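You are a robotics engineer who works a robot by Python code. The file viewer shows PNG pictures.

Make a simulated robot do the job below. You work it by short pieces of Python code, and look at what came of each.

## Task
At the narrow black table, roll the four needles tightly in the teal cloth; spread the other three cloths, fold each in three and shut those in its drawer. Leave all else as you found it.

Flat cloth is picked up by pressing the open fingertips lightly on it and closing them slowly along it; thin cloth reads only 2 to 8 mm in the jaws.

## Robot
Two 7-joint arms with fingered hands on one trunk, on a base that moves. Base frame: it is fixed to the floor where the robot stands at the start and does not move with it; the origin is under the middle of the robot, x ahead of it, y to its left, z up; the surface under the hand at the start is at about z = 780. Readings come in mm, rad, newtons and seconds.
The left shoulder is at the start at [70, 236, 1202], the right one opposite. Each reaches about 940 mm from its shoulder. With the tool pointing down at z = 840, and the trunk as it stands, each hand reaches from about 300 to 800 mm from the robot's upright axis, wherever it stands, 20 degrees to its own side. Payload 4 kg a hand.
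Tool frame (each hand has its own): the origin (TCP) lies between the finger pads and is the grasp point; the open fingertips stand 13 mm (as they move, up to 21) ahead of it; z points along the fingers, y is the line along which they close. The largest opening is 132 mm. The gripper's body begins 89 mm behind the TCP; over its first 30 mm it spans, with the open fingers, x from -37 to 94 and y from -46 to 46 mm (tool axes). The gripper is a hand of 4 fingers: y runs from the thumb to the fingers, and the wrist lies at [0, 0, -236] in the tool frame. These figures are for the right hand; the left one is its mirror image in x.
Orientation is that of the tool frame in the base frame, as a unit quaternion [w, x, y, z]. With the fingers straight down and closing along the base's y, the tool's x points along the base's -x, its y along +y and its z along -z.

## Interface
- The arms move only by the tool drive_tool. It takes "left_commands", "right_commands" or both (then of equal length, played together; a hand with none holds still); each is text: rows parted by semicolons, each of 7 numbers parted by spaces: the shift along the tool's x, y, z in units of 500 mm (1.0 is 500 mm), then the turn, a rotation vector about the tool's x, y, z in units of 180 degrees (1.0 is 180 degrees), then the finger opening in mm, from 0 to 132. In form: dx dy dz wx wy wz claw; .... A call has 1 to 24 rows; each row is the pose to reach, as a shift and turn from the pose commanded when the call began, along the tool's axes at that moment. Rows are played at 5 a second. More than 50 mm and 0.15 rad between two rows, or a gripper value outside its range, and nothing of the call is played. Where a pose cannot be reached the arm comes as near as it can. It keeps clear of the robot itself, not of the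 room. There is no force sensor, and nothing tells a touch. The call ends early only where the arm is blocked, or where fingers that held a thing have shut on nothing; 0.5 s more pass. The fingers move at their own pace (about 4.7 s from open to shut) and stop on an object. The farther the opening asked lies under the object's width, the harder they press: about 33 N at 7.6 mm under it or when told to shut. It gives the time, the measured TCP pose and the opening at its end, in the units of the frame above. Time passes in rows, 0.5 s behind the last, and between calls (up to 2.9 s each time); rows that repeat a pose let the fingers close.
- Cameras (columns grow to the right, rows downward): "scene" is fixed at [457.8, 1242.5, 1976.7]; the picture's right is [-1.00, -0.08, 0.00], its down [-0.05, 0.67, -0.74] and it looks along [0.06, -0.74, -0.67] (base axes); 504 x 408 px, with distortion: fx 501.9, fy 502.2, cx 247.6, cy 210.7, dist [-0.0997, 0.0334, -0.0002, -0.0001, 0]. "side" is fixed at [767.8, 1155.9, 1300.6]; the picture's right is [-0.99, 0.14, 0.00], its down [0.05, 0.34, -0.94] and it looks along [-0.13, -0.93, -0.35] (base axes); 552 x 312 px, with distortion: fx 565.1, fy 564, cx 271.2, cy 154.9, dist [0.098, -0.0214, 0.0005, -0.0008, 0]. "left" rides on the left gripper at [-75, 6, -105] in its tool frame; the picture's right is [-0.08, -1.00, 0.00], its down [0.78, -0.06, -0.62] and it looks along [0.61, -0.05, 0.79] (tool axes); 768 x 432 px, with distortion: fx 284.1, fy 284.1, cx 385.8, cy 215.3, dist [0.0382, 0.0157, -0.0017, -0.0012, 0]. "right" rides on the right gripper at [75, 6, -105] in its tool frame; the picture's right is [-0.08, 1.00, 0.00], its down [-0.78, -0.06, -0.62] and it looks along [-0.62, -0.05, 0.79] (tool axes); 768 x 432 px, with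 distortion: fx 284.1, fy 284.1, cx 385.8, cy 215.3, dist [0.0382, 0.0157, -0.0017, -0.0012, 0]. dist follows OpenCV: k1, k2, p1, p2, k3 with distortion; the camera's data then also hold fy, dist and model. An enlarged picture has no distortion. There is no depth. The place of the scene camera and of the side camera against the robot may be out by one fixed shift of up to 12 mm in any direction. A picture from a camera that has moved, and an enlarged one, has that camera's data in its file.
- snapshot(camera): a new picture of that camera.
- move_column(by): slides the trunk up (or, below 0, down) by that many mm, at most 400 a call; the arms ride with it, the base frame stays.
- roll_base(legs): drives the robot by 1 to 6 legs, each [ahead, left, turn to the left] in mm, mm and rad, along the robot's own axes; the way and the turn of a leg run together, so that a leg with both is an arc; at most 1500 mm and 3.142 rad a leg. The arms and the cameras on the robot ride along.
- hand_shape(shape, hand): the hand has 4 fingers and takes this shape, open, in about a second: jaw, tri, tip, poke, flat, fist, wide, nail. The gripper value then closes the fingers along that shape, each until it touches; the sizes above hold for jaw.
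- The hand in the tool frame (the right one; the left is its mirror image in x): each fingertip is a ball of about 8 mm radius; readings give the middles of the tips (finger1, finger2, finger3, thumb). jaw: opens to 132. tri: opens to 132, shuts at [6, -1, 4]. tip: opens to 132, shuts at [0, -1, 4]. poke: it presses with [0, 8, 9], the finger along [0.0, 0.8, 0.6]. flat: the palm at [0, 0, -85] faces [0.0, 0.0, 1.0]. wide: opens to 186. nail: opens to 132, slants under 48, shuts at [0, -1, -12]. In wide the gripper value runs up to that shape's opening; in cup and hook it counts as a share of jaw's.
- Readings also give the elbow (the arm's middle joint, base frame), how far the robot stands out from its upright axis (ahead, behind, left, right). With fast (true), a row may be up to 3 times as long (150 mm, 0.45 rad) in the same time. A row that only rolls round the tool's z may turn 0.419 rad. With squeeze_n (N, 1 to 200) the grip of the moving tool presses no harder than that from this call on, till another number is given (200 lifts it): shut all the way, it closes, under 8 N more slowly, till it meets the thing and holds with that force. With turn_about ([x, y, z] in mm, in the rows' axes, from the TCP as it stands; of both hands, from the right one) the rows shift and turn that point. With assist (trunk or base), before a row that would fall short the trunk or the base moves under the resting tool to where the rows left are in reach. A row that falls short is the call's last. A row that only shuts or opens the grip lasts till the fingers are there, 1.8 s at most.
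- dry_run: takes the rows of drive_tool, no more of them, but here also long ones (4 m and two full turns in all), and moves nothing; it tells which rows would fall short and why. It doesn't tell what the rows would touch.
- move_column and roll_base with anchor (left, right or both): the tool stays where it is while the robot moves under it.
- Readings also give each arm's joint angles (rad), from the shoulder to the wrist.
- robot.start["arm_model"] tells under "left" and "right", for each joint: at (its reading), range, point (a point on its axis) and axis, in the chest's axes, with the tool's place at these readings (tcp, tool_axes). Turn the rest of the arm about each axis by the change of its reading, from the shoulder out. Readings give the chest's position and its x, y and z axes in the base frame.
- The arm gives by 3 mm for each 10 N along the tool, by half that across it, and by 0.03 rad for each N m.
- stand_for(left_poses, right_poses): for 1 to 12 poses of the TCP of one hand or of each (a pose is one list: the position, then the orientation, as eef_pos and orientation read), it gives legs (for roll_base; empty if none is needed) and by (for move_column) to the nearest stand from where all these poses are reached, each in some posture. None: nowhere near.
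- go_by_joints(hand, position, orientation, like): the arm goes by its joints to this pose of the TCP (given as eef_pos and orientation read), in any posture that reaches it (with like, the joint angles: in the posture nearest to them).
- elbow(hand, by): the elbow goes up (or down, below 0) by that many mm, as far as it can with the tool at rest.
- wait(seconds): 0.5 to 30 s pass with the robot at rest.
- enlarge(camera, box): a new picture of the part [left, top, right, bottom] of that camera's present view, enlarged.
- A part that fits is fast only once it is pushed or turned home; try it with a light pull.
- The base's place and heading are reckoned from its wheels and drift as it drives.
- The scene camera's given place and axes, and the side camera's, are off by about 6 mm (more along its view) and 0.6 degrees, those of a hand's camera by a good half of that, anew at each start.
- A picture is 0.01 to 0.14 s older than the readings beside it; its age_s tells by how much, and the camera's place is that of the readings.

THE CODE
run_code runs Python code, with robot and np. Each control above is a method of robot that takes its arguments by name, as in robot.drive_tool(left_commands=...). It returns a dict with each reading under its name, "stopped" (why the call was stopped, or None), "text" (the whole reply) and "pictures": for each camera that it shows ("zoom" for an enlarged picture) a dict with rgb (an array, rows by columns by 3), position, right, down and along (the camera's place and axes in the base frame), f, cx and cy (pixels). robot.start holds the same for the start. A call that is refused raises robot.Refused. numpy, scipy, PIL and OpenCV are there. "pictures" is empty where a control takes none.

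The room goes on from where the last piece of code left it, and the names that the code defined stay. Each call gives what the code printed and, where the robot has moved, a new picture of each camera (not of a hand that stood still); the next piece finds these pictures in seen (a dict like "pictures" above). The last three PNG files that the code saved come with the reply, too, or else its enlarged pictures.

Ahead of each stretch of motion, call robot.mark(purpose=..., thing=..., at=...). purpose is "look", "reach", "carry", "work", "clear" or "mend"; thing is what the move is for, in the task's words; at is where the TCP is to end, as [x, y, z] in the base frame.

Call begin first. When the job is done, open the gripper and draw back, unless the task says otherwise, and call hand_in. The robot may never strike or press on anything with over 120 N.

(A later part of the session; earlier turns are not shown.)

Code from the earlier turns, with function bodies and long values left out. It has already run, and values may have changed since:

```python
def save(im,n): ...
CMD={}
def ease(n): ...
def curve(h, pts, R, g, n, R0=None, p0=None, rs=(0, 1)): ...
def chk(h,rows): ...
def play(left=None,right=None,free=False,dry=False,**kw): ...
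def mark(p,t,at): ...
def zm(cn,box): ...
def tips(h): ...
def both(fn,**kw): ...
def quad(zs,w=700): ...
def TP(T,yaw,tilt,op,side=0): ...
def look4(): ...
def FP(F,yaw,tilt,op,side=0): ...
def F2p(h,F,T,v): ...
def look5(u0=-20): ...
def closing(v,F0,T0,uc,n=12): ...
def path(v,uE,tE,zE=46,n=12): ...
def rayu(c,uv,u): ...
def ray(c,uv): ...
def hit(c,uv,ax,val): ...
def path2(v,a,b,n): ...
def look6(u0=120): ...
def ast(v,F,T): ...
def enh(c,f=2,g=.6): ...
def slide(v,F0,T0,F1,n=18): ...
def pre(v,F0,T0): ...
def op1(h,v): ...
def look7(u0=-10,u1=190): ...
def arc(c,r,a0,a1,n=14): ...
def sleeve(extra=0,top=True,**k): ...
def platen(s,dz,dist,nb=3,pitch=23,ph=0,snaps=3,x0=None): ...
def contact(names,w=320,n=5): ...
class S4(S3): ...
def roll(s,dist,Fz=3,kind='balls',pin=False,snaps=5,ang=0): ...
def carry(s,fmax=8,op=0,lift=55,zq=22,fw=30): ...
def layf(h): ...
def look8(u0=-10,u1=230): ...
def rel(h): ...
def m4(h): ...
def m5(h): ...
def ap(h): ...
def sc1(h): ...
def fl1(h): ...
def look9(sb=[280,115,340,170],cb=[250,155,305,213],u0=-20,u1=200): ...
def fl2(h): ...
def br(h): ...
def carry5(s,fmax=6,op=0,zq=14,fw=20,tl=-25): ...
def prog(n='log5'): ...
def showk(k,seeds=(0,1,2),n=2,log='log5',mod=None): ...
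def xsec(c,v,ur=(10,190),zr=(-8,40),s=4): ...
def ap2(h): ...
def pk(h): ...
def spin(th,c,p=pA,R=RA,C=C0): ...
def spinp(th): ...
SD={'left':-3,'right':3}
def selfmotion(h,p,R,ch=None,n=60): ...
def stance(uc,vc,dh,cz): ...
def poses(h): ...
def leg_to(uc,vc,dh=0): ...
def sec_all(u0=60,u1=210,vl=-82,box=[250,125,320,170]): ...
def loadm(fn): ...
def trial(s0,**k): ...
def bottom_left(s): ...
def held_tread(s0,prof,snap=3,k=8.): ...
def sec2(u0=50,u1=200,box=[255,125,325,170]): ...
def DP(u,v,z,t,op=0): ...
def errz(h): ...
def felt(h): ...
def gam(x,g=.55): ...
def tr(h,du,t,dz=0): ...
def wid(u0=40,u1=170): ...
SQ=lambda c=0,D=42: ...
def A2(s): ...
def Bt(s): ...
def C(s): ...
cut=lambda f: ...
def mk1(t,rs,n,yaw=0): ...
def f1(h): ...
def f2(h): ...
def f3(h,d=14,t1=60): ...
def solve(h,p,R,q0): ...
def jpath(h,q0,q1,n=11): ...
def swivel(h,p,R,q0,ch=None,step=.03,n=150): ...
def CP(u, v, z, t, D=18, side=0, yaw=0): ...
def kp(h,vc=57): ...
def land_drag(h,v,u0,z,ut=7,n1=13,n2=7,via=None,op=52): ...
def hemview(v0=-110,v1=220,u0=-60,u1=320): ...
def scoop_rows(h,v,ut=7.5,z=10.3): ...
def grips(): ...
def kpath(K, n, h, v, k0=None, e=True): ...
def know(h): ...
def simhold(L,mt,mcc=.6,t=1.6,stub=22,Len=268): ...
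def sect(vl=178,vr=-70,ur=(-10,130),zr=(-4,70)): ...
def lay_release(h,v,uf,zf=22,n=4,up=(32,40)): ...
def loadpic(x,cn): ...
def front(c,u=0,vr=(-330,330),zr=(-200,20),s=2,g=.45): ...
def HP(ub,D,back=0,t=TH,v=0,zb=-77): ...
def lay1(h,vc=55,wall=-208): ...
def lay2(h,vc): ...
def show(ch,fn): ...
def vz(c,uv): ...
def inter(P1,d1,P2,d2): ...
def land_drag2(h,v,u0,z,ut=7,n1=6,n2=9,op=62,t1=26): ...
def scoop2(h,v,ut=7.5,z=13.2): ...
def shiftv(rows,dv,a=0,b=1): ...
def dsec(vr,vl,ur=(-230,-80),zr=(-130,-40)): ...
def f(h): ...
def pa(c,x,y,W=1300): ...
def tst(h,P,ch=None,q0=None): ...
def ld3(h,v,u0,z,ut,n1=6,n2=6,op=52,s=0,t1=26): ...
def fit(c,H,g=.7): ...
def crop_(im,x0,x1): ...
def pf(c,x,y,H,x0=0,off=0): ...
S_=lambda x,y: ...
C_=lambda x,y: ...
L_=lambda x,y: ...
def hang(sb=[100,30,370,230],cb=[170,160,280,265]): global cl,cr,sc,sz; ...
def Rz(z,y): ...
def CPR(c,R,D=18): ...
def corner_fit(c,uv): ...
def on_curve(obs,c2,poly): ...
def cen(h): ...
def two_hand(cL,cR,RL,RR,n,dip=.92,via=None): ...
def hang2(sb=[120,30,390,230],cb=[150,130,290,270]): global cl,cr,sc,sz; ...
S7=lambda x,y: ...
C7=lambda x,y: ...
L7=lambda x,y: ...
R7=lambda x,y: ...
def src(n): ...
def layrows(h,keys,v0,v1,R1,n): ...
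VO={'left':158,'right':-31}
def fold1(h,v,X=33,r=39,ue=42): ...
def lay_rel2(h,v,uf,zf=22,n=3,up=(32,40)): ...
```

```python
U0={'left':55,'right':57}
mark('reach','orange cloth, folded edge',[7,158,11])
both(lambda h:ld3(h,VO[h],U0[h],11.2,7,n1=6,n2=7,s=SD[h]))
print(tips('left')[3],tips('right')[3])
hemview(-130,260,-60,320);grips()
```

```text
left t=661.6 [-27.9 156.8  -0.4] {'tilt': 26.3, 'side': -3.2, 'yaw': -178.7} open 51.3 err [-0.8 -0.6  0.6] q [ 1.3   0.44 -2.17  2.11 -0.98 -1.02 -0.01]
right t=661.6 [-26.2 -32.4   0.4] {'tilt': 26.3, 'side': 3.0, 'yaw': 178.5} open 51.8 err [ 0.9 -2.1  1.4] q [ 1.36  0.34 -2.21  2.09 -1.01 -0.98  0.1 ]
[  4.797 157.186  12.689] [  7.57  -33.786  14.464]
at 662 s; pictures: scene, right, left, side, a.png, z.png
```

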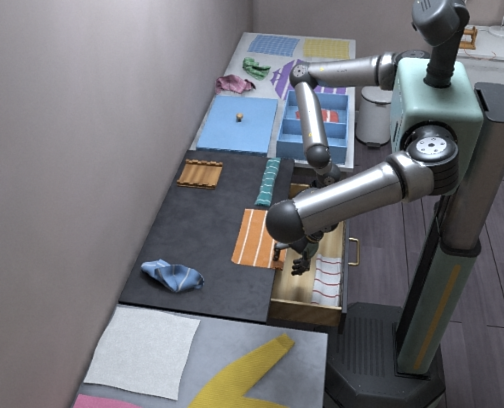

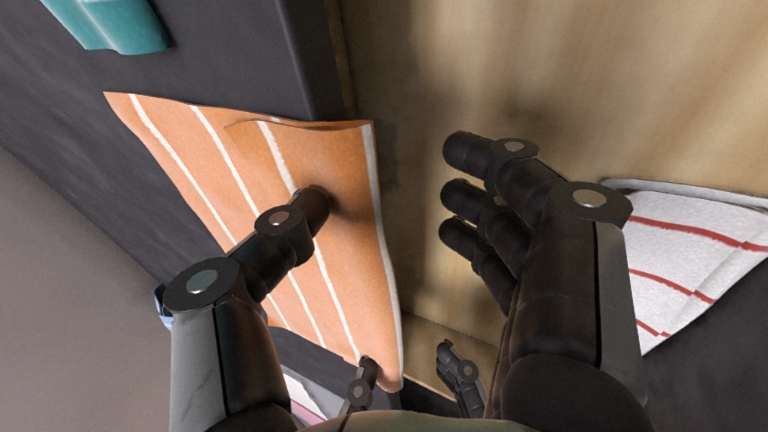

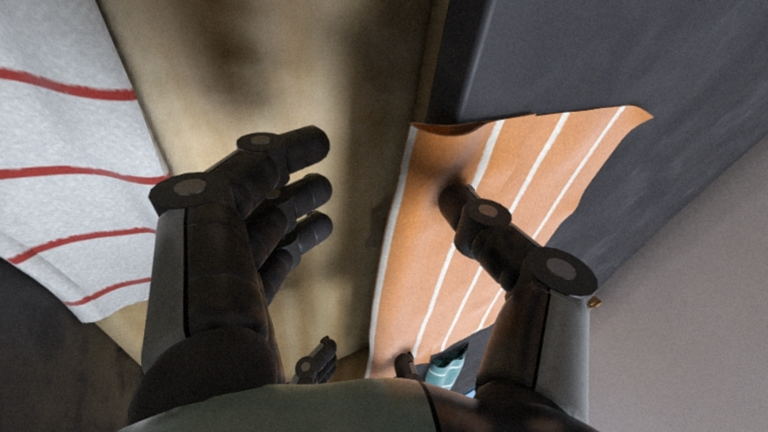

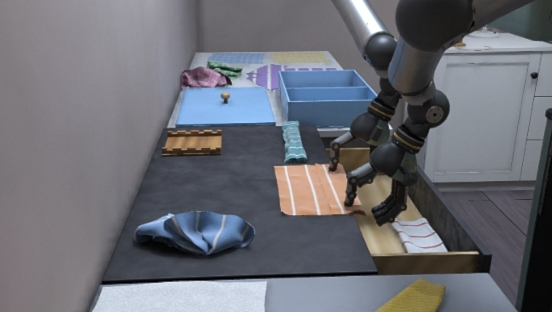

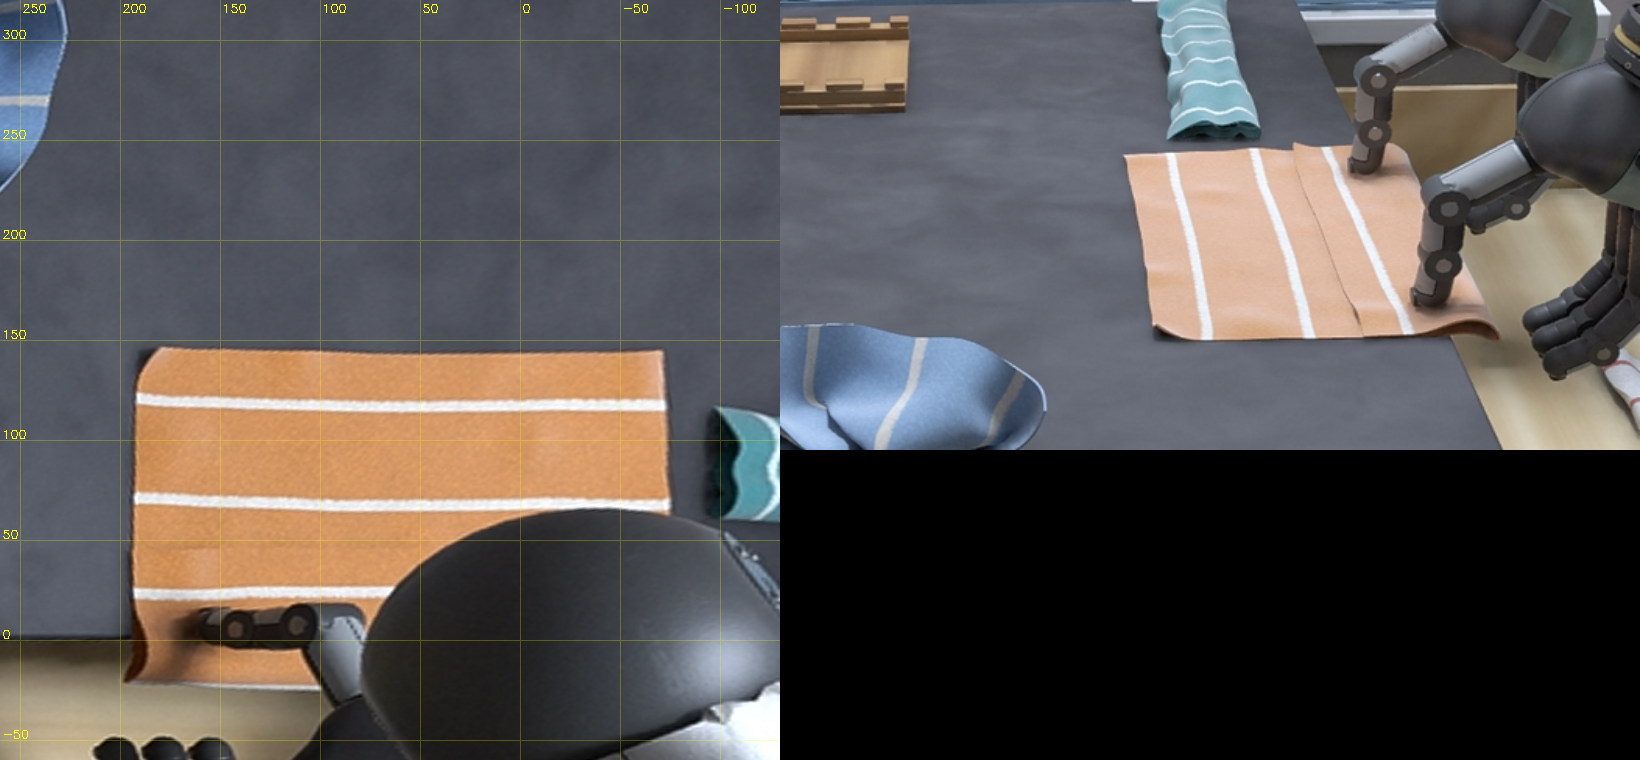

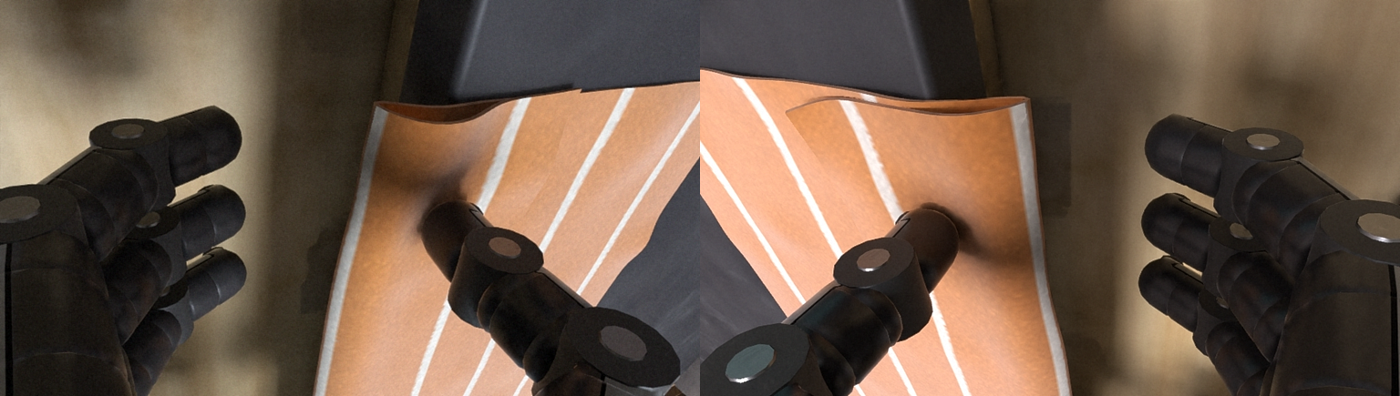

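```python
mark('reach','orange cloth, folded edge',[7,158,12])
both(lambda h:scoop_rows(h,VO[h],ut=7.5,z=11.7),squeeze_n=10)
grips();hemview(-130,260,-60,320)
```

```text
left t=665.0 [ -5.2 157.6  13. ] {'tilt': 19.9, 'side': -3.1, 'yaw': -178.9} open 0.0 err [-1.9 -0.4  1. ] q [ 1.37  0.48 -2.09  2.07 -1.   -0.79 -0.09]
right t=665.0 [ -3.5 -32.6  14.1] {'tilt': 20.2, 'side': 3.1, 'yaw': 178.8} open 0.0 err [-0.2 -1.6  2.1] q [ 1.44  0.39 -2.17  2.06 -0.98 -0.75  0.  ]
at 665 s; pictures: scene, right, left, side, z.png, a.png
```

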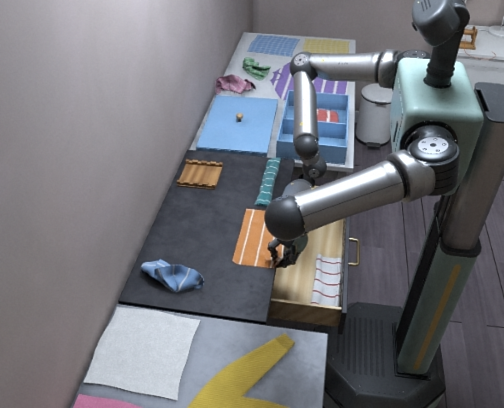

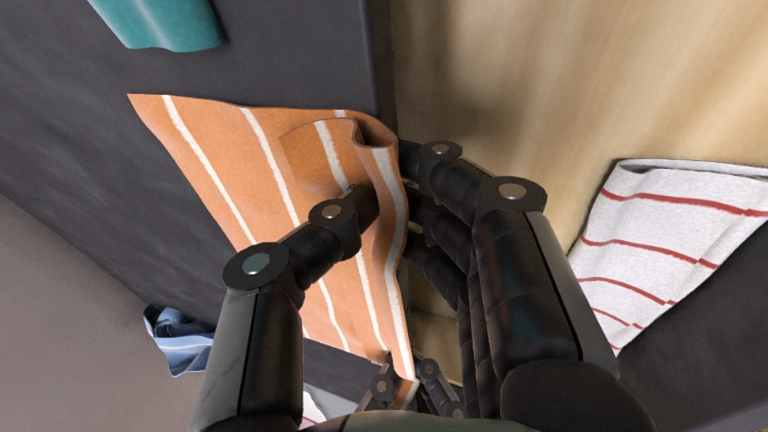

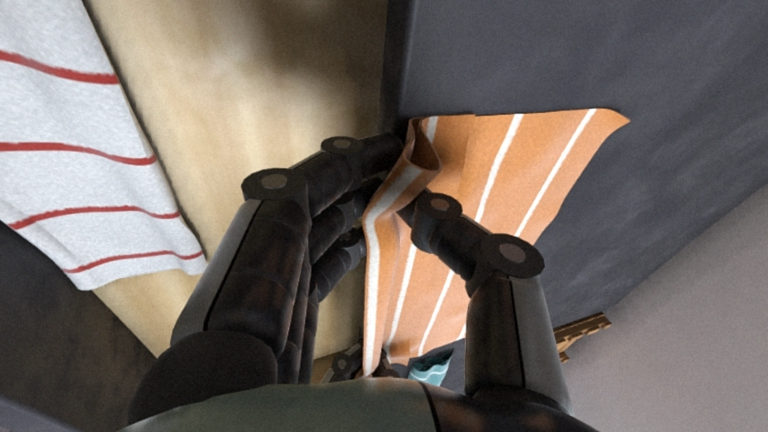

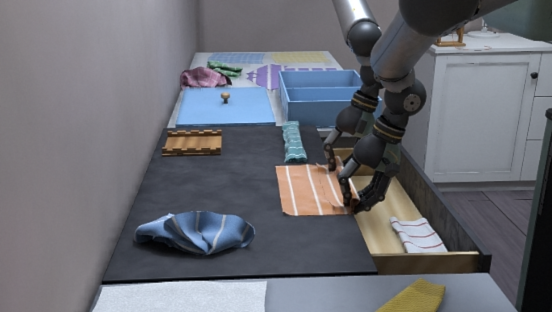

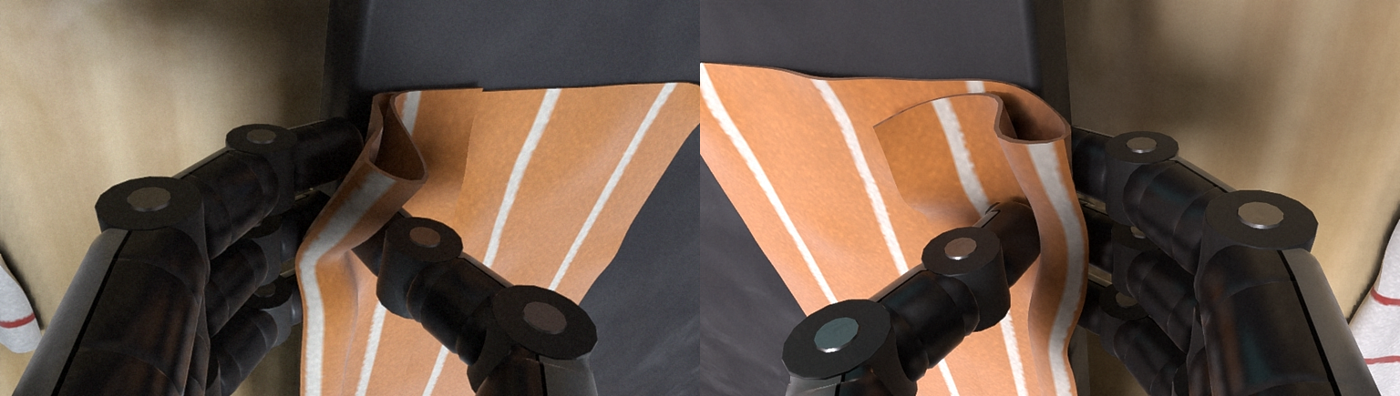

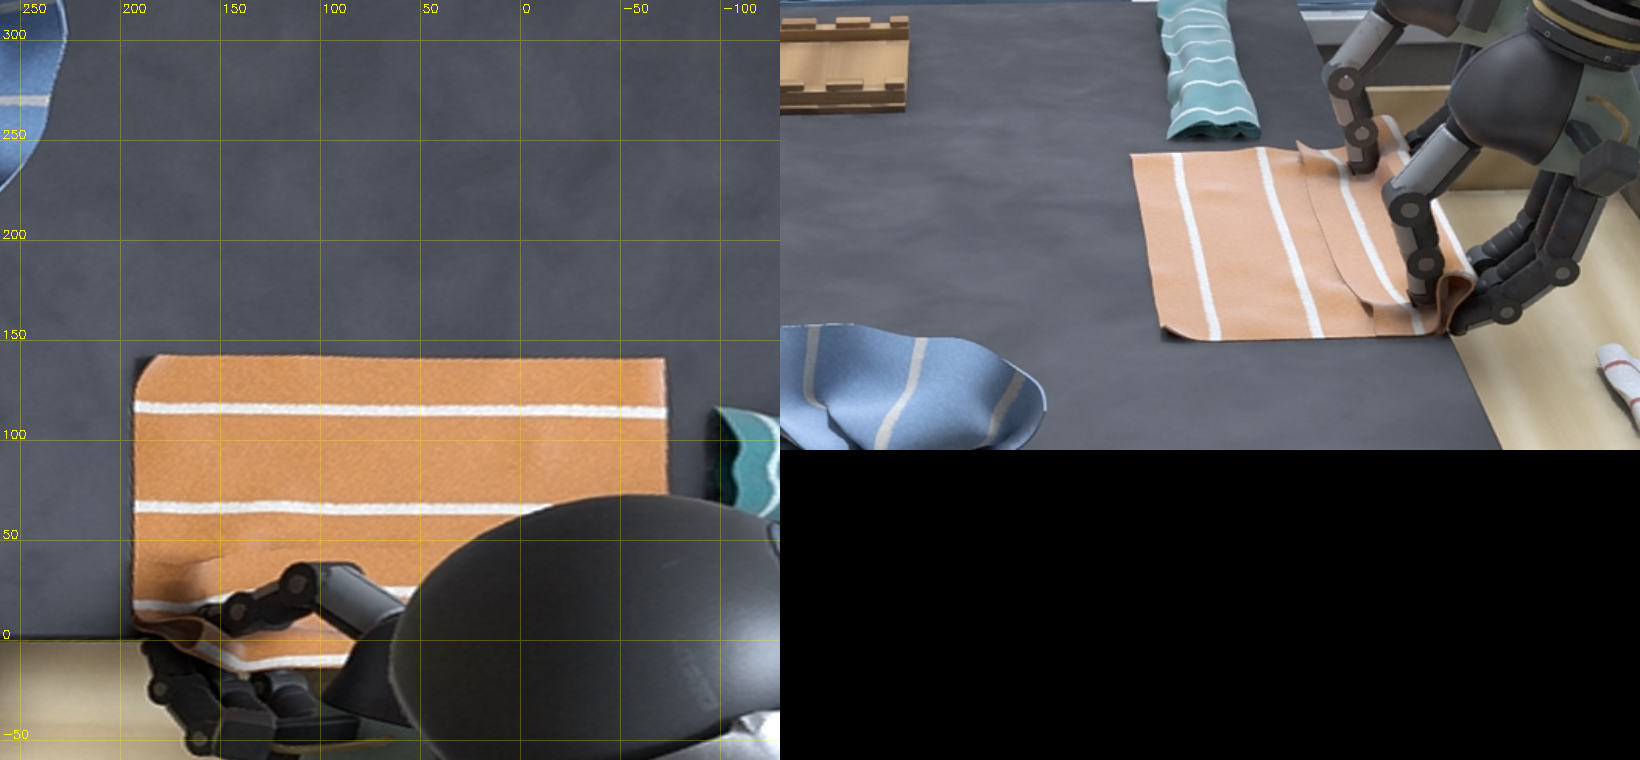

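```python
def fold2(h,v,X=46,r=51,ue=58,ze=37):
    a=kpath([know(h),(-14,17,17,18),(-X,22,12,18)],5,h,v);a.append(a[-1])
    b=kpath([(-X,22,12,18),(-r*.55,r*.83,6,18),(0,r,0,18),(ue*.55,r-4,-8,18),(ue,ze,-15,18)],9,h,v)
    return a+b
mark('work','fold the orange cloth in three',[58,158,37])
both(lambda h:fold2(h,VO[h]),squeeze_n=10)
sect(193,-72,ur=(-10,130));grips()
```

```text
left t=668.6 [ 57.5 157.1  41.3] {'tilt': -15.2, 'side': -3.1, 'yaw': 179.2} open 0.0 err [-0.7 -1.1 -0.3] q [ 1.46  0.35 -1.96  1.45 -1.21  0.2  -0.47]
right t=668.6 [ 58.9 -32.9  41.9] {'tilt': -15.2, 'side': 3.0, 'yaw': -179.1} open 0.0 err [ 0.7 -1.7  0.3] q [ 1.52  0.3  -2.04  1.44 -1.14  0.27 -0.43]
at 669 s; pictures: scene, right, left, side, x.png, a.png, z.png
```

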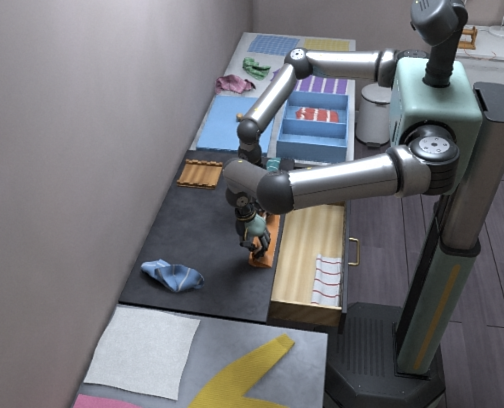

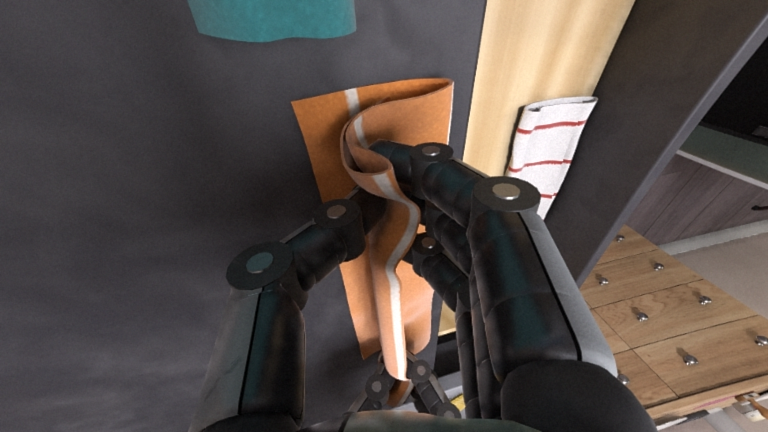

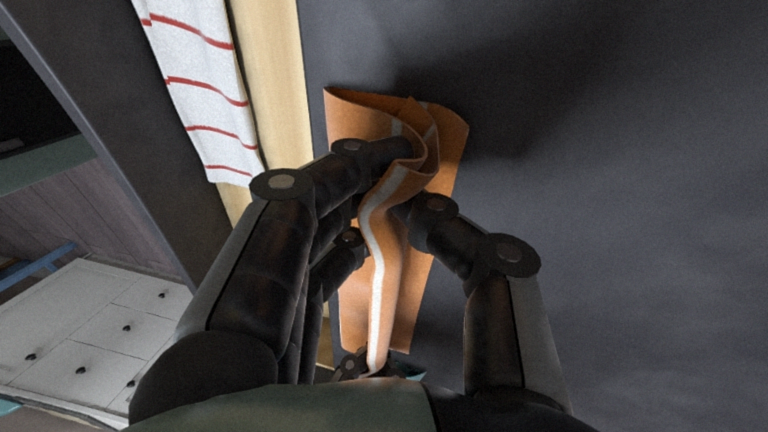

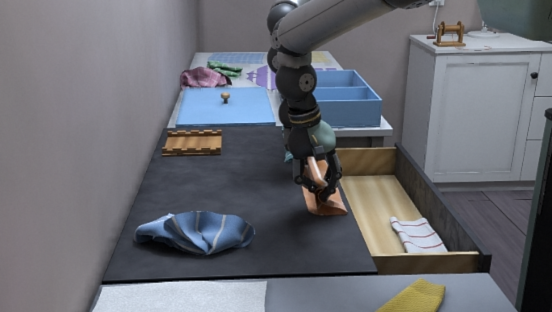

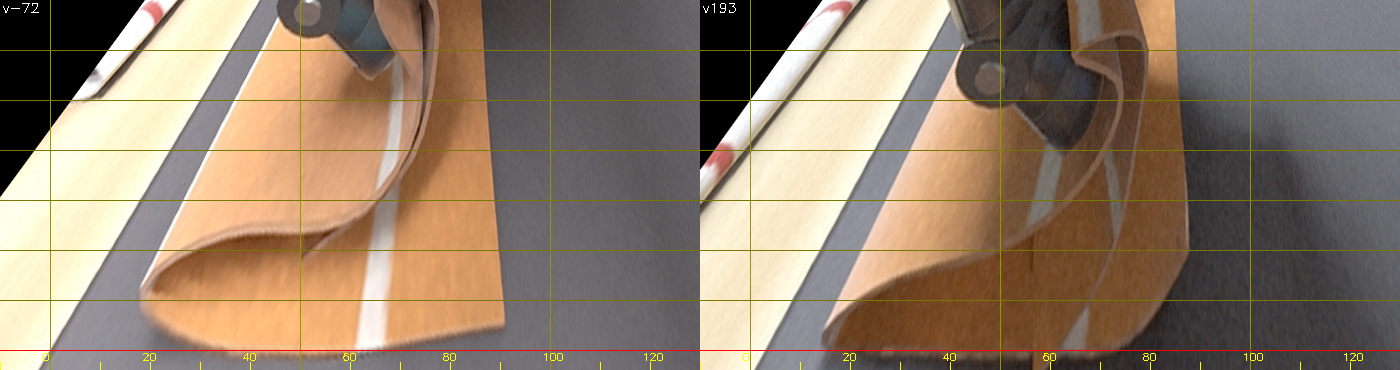

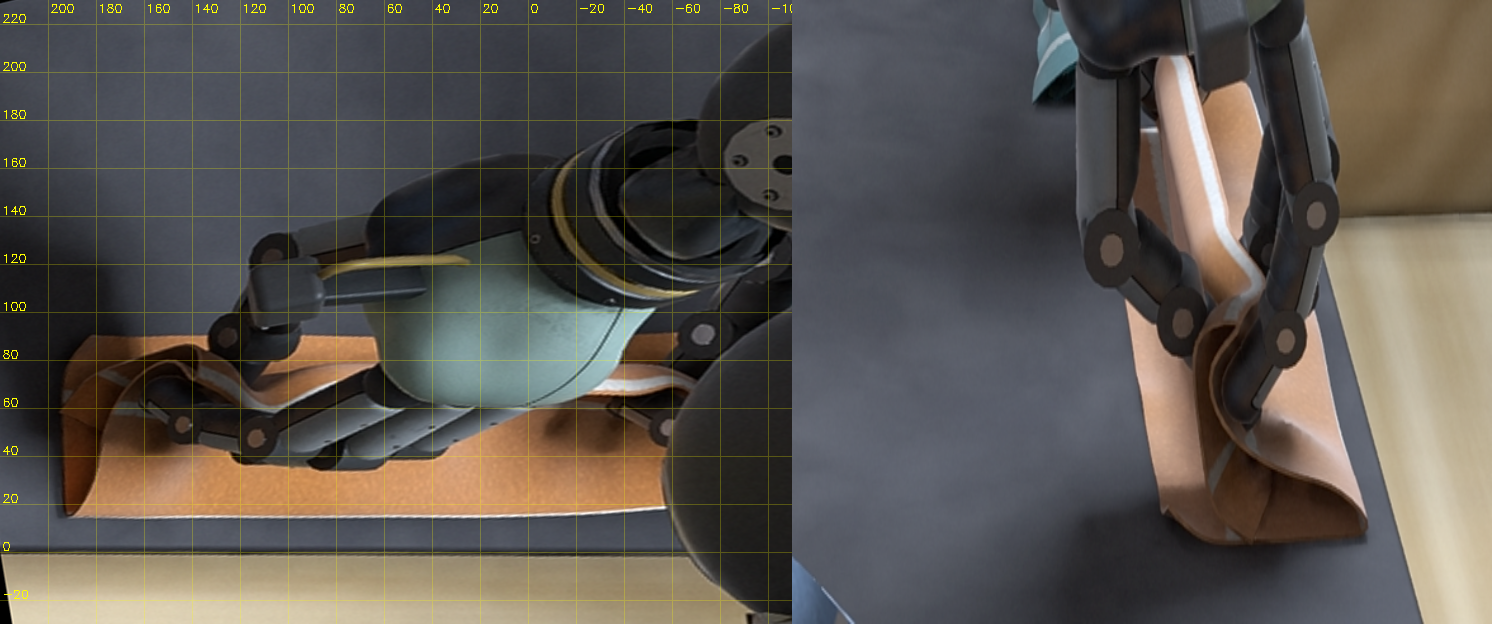

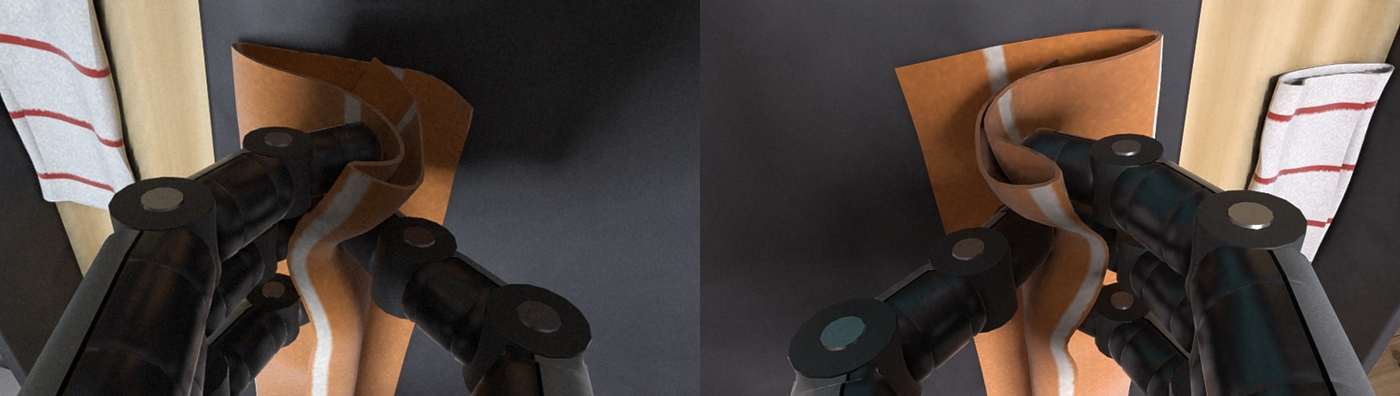

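```python
mark('work','fold the orange cloth in three',[104,158,64])
both(lambda h:lay_rel2(h,VO[h],72,25))
sect(193,-72,ur=(-10,130))
```

```text
left t=671.8 [102.3 157.1  70.5] {'tilt': -4.1, 'side': -3.1, 'yaw': 179.7} open 44.6 err [-1.1 -1.1  0.9] q [ 1.53  0.39 -1.93  1.54 -1.17  0.06 -0.43]
right t=671.8 [103.3 -32.8  71.1] {'tilt': -3.9, 'side': 3.2, 'yaw': -179.9} open 42.1 err [ 0.  -1.5  1.5] q [ 1.58  0.34 -2.01  1.52 -1.11  0.11 -0.38]
at 672 s; pictures: scene, right, left, side, x.png, a.png
```

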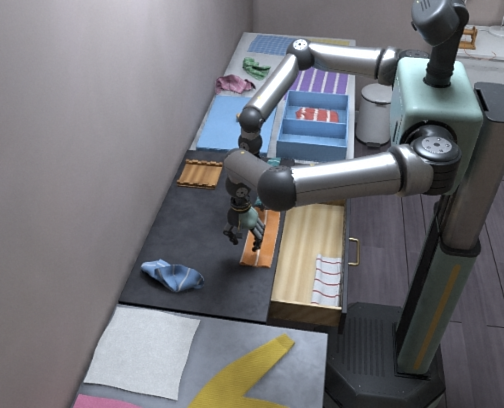

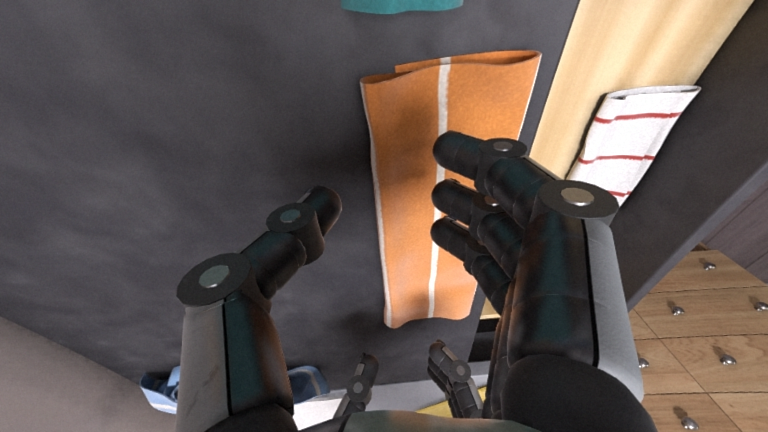

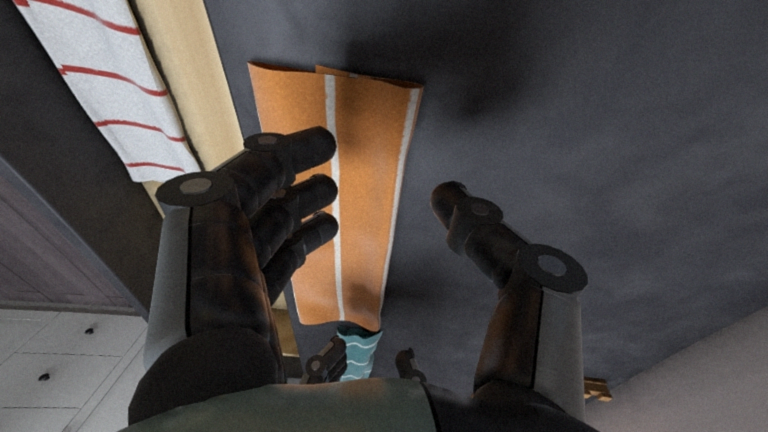

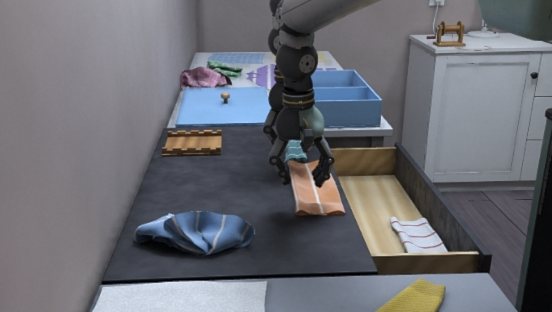

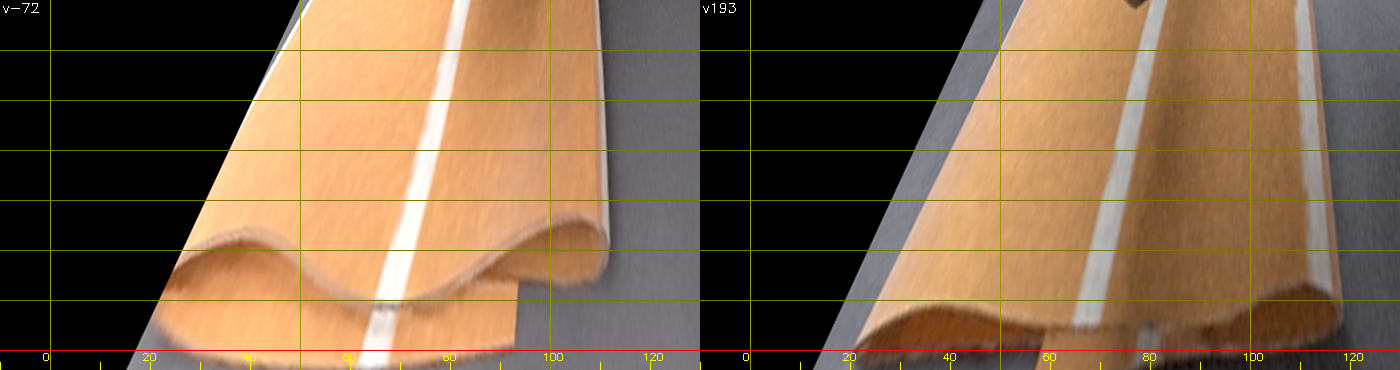

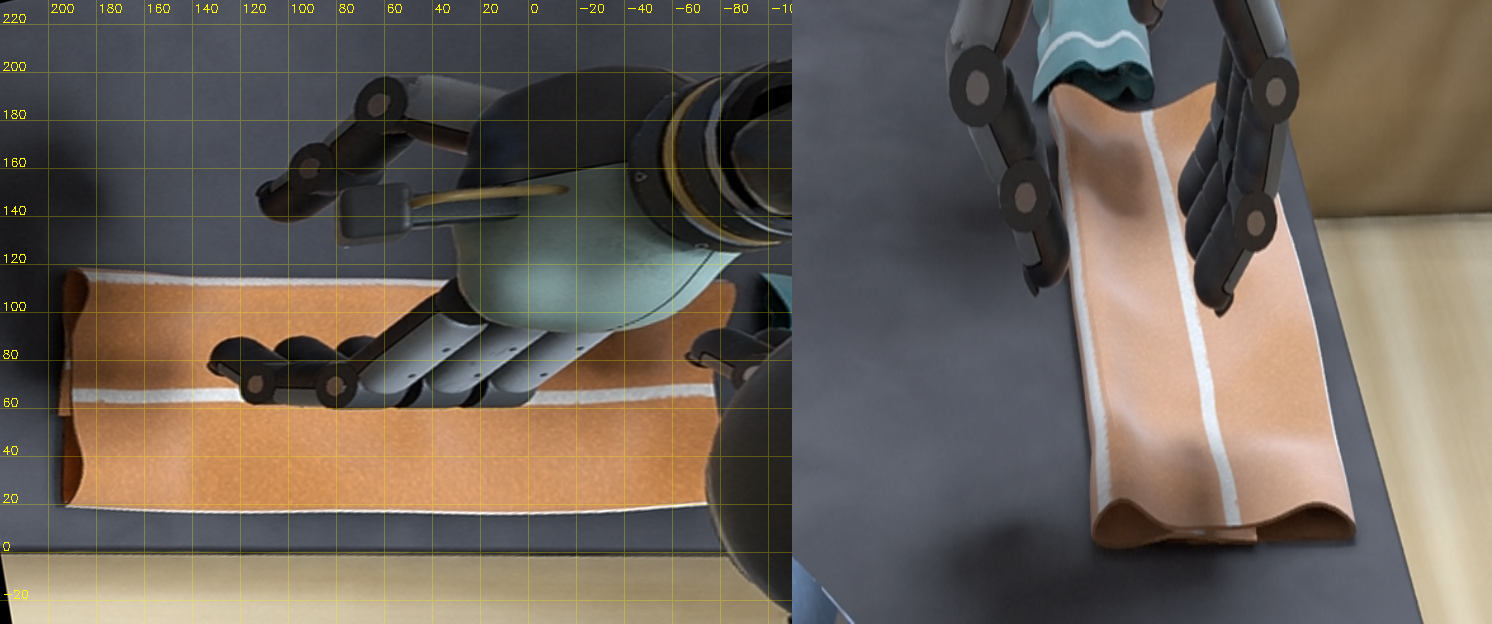

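```python
a=zm('left',[230,35,450,135]);b=zm('right',[340,25,560,125]);c=zm('side',[285,185,355,225]);d_=zm('left',[280,290,400,345]);e_=zm('right',[370,290,490,345])
save(quad([a,b,d_,e_],750),'a.png');save(fit(c,600),'b.png')
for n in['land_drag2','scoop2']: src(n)
```

```text
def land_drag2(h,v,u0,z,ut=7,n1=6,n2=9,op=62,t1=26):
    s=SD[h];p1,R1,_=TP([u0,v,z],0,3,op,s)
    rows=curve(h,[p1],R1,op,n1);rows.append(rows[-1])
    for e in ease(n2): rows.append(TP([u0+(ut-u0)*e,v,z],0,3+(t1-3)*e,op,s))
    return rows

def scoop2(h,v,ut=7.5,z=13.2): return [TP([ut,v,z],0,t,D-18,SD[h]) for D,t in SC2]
at 672 s; pictures: a.png, b.png
```

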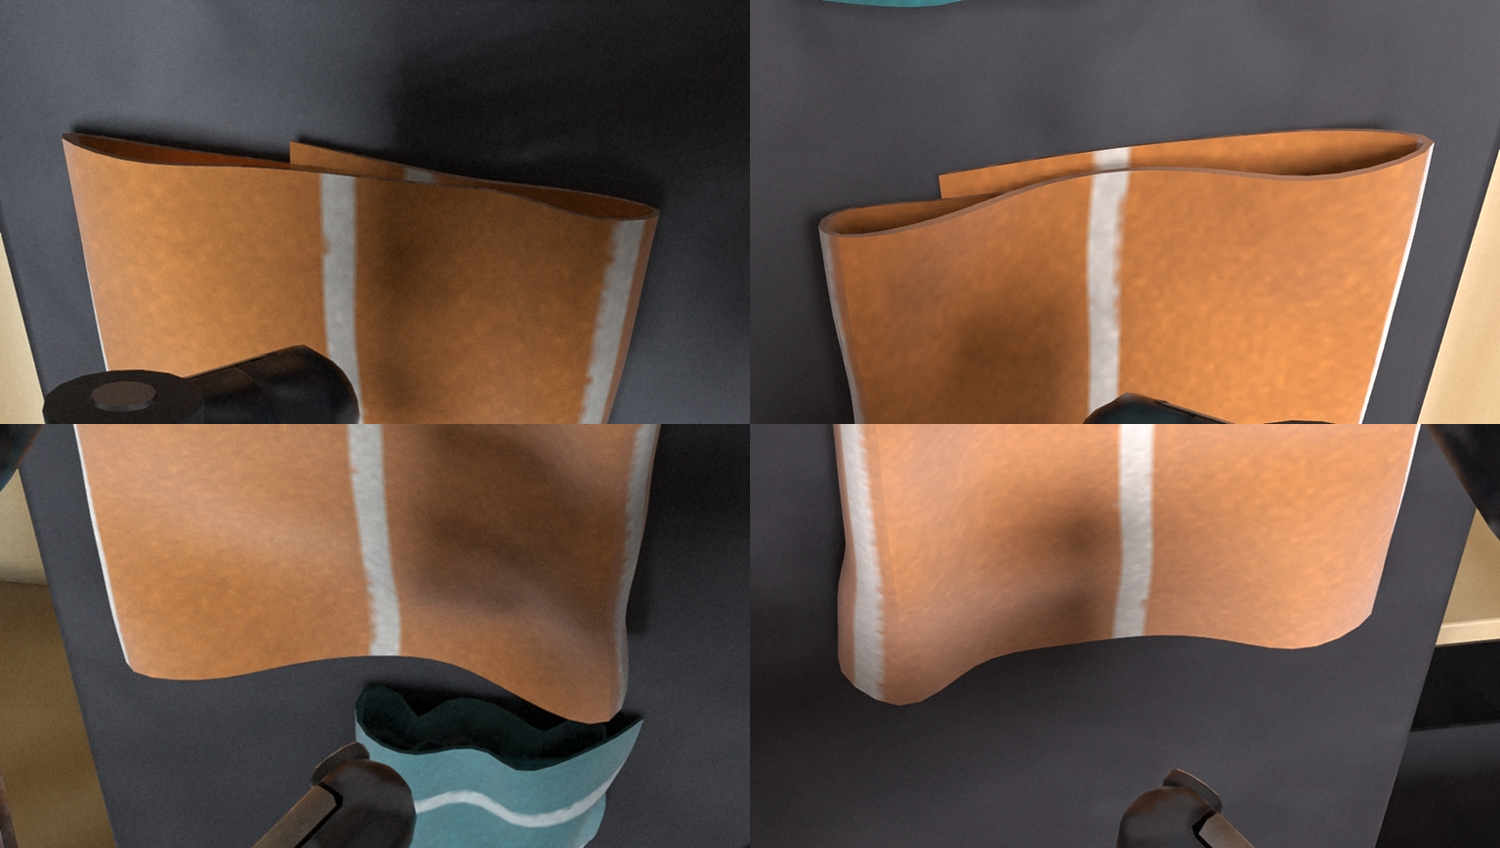

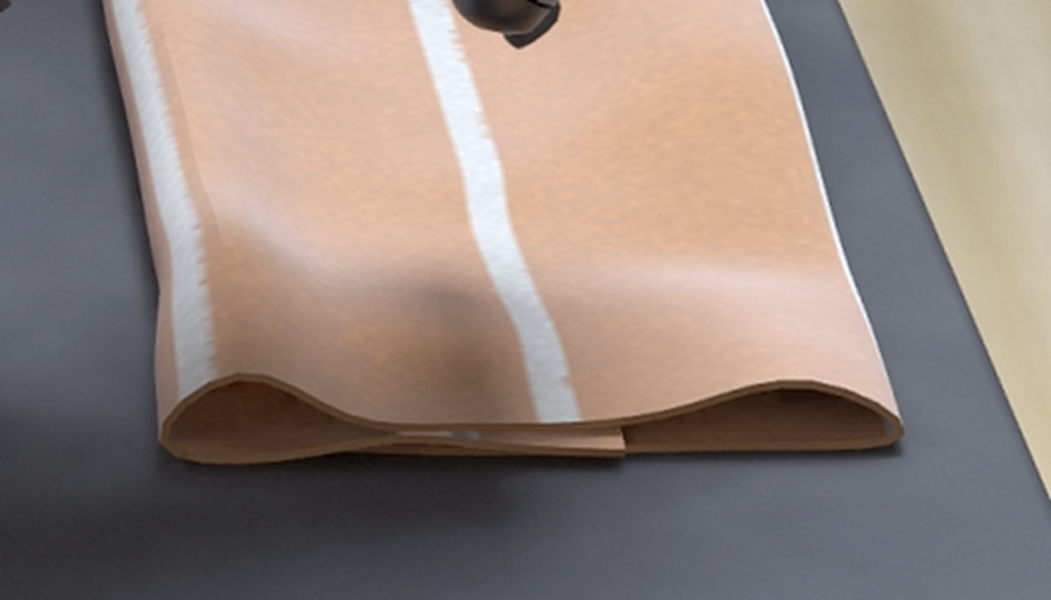

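```python
VS={'left':146,'right':-20}
def stroke(h,u0=106,u1=84,z=15):
    p1,R1,_=FP([u0,VS[h],z],0,9,44,0);rows=curve(h,[p1+[-2,0,18],p1],R1,44,7);rows.append(rows[-1])
    for e in ease(7): rows.append(FP([u0+(u1-u0)*e,VS[h],z],0,9,44,0))
    return rows
mark('work','even the fold of the orange cloth',[114,146,24])
both(stroke)
print(tips('left'),tips('right'))
sect(193,-72,ur=(-10,130));save(fit(zm('side',[275,175,365,225]),600),'b.png')
```

```text
left t=676.0 [112.4 144.1  25.3] {'tilt': 8.9, 'side': 0.1, 'yaw': -179.9} open 43.5 err [-0.5 -1.9  0.7] q [ 1.48  0.35 -2.02  1.61 -1.05 -0.26 -0.32]
right t=676.0 [113.6 -21.6  25.3] {'tilt': 9.1, 'side': 0.1, 'yaw': 179.9} open 43.2 err [ 0.8 -1.6  0.7] q [ 1.52  0.29 -2.09  1.6  -1.   -0.22 -0.27]
[[ 83.098 167.288  15.762]
 [ 84.089 143.889  15.388]
 [ 83.504 120.489  15.374]
 [144.362 143.641  26.069]] [[ 85.226 -44.305  14.46 ]
 [ 85.226 -22.207  15.999]
 [ 84.814   1.395  14.436]
 [145.375 -21.628  27.443]]
at 676 s; pictures: scene, right, left, side, x.png, a.png, b.png
```

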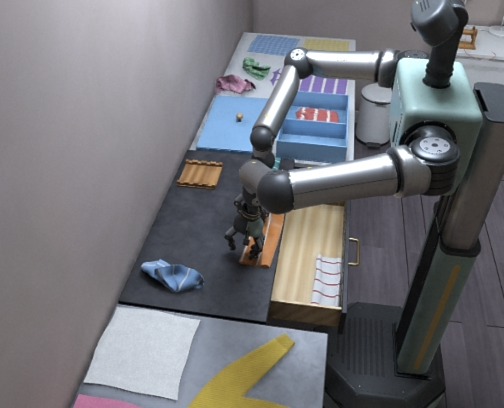

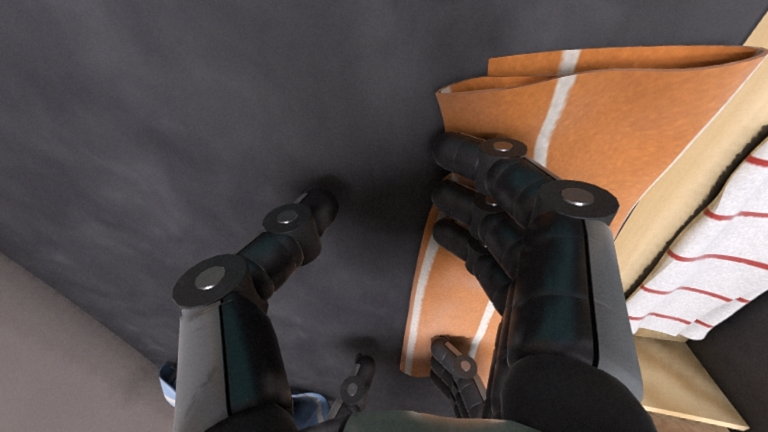

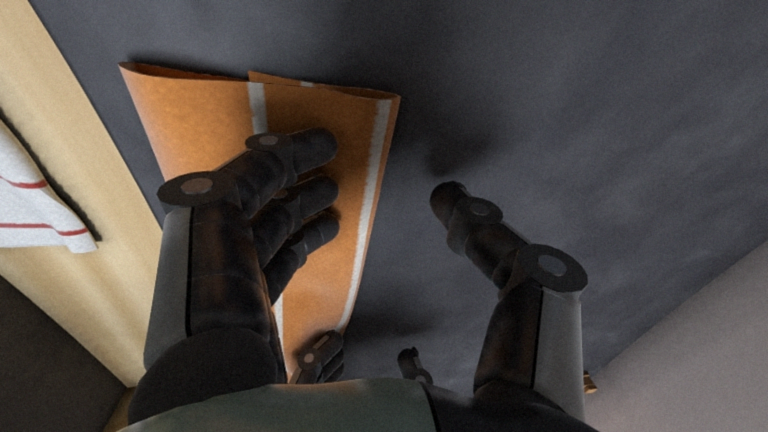

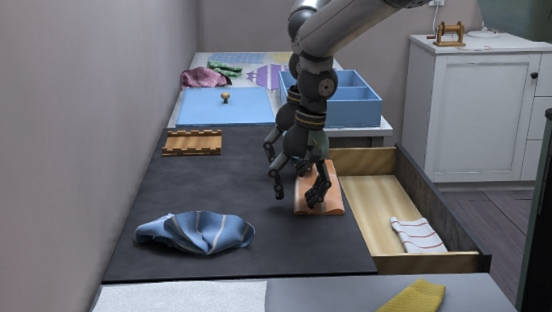

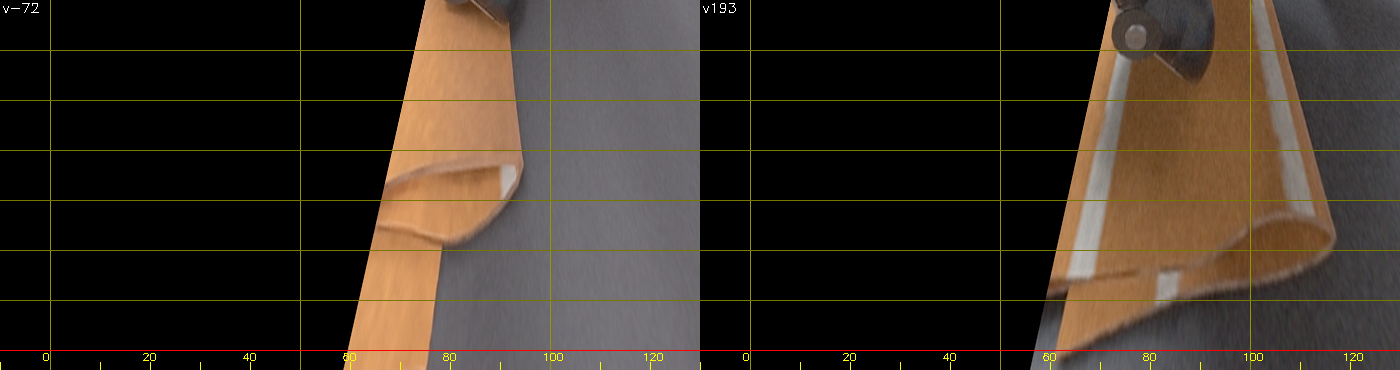

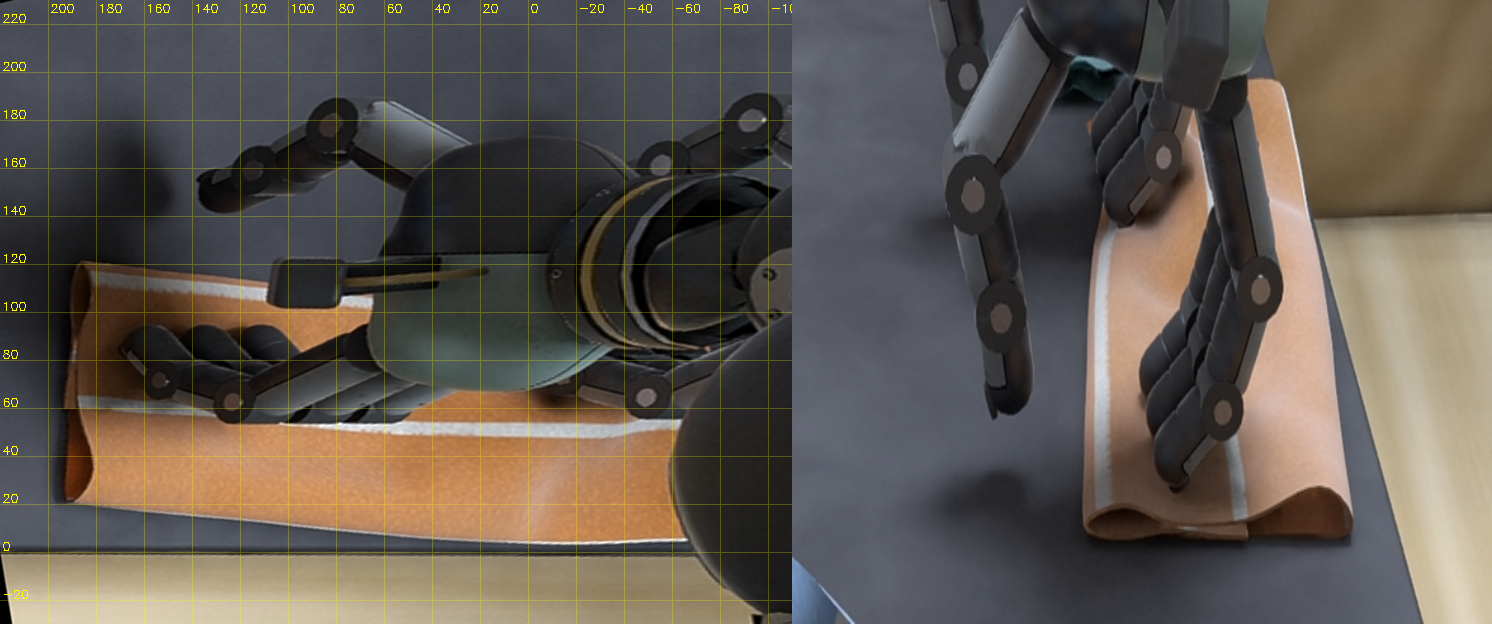

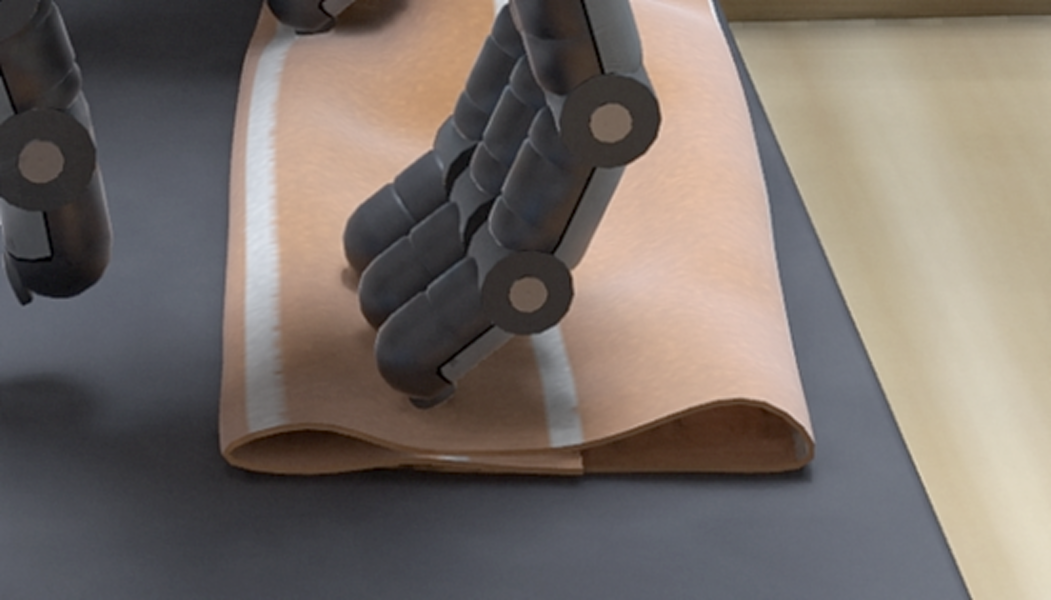

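```python
def ld4(h,v,u0,z,ut=7,n1=10,n2=6,op=52,up=(-8,0,16),hi=26):
    s=SD[h];p1,R1,_=TP([u0,v,z],0,2,op,s)
    rows=curve(h,[CMD[h][0]+up,p1+[8,0,hi],p1],R1,op,n1,rs=(0.15,.85));rows.append(rows[-1])
    for e in ease(n2): rows.append(TP([u0+(ut-u0)*e,v,z],0,2+24*e,op,s))
    return rows
VO={'left':156,'right':-33}
L=ld4('left',156,49,11.4,n2=7);R_=ld4('right',-33,36,12.2,n2=7)
print(chk('left',L),chk('right',R_))
mark('reach','folded orange cloth',[7,156,12])
play(left=L,right=R_)
hemview(-130,260,-60,320);grips()
```

```text
[20.064  0.074] [22.164  0.074]
left t=680.0 [-27.9 154.5   0.2] {'tilt': 26.2, 'side': -3.0, 'yaw': -178.4} open 52.1 err [-0.8 -0.9  1. ] q [ 1.3   0.43 -2.16  2.11 -1.   -1.02  0.01]
right t=680.0 [-26.3 -33.9   1.5] {'tilt': 26.3, 'side': 3.1, 'yaw': 178.7} open 51.3 err [ 0.8 -1.6  1.5] q [ 1.38  0.34 -2.23  2.1  -1.   -0.97  0.11]
at 680 s; pictures: scene, right, left, side, a.png, z.png
```

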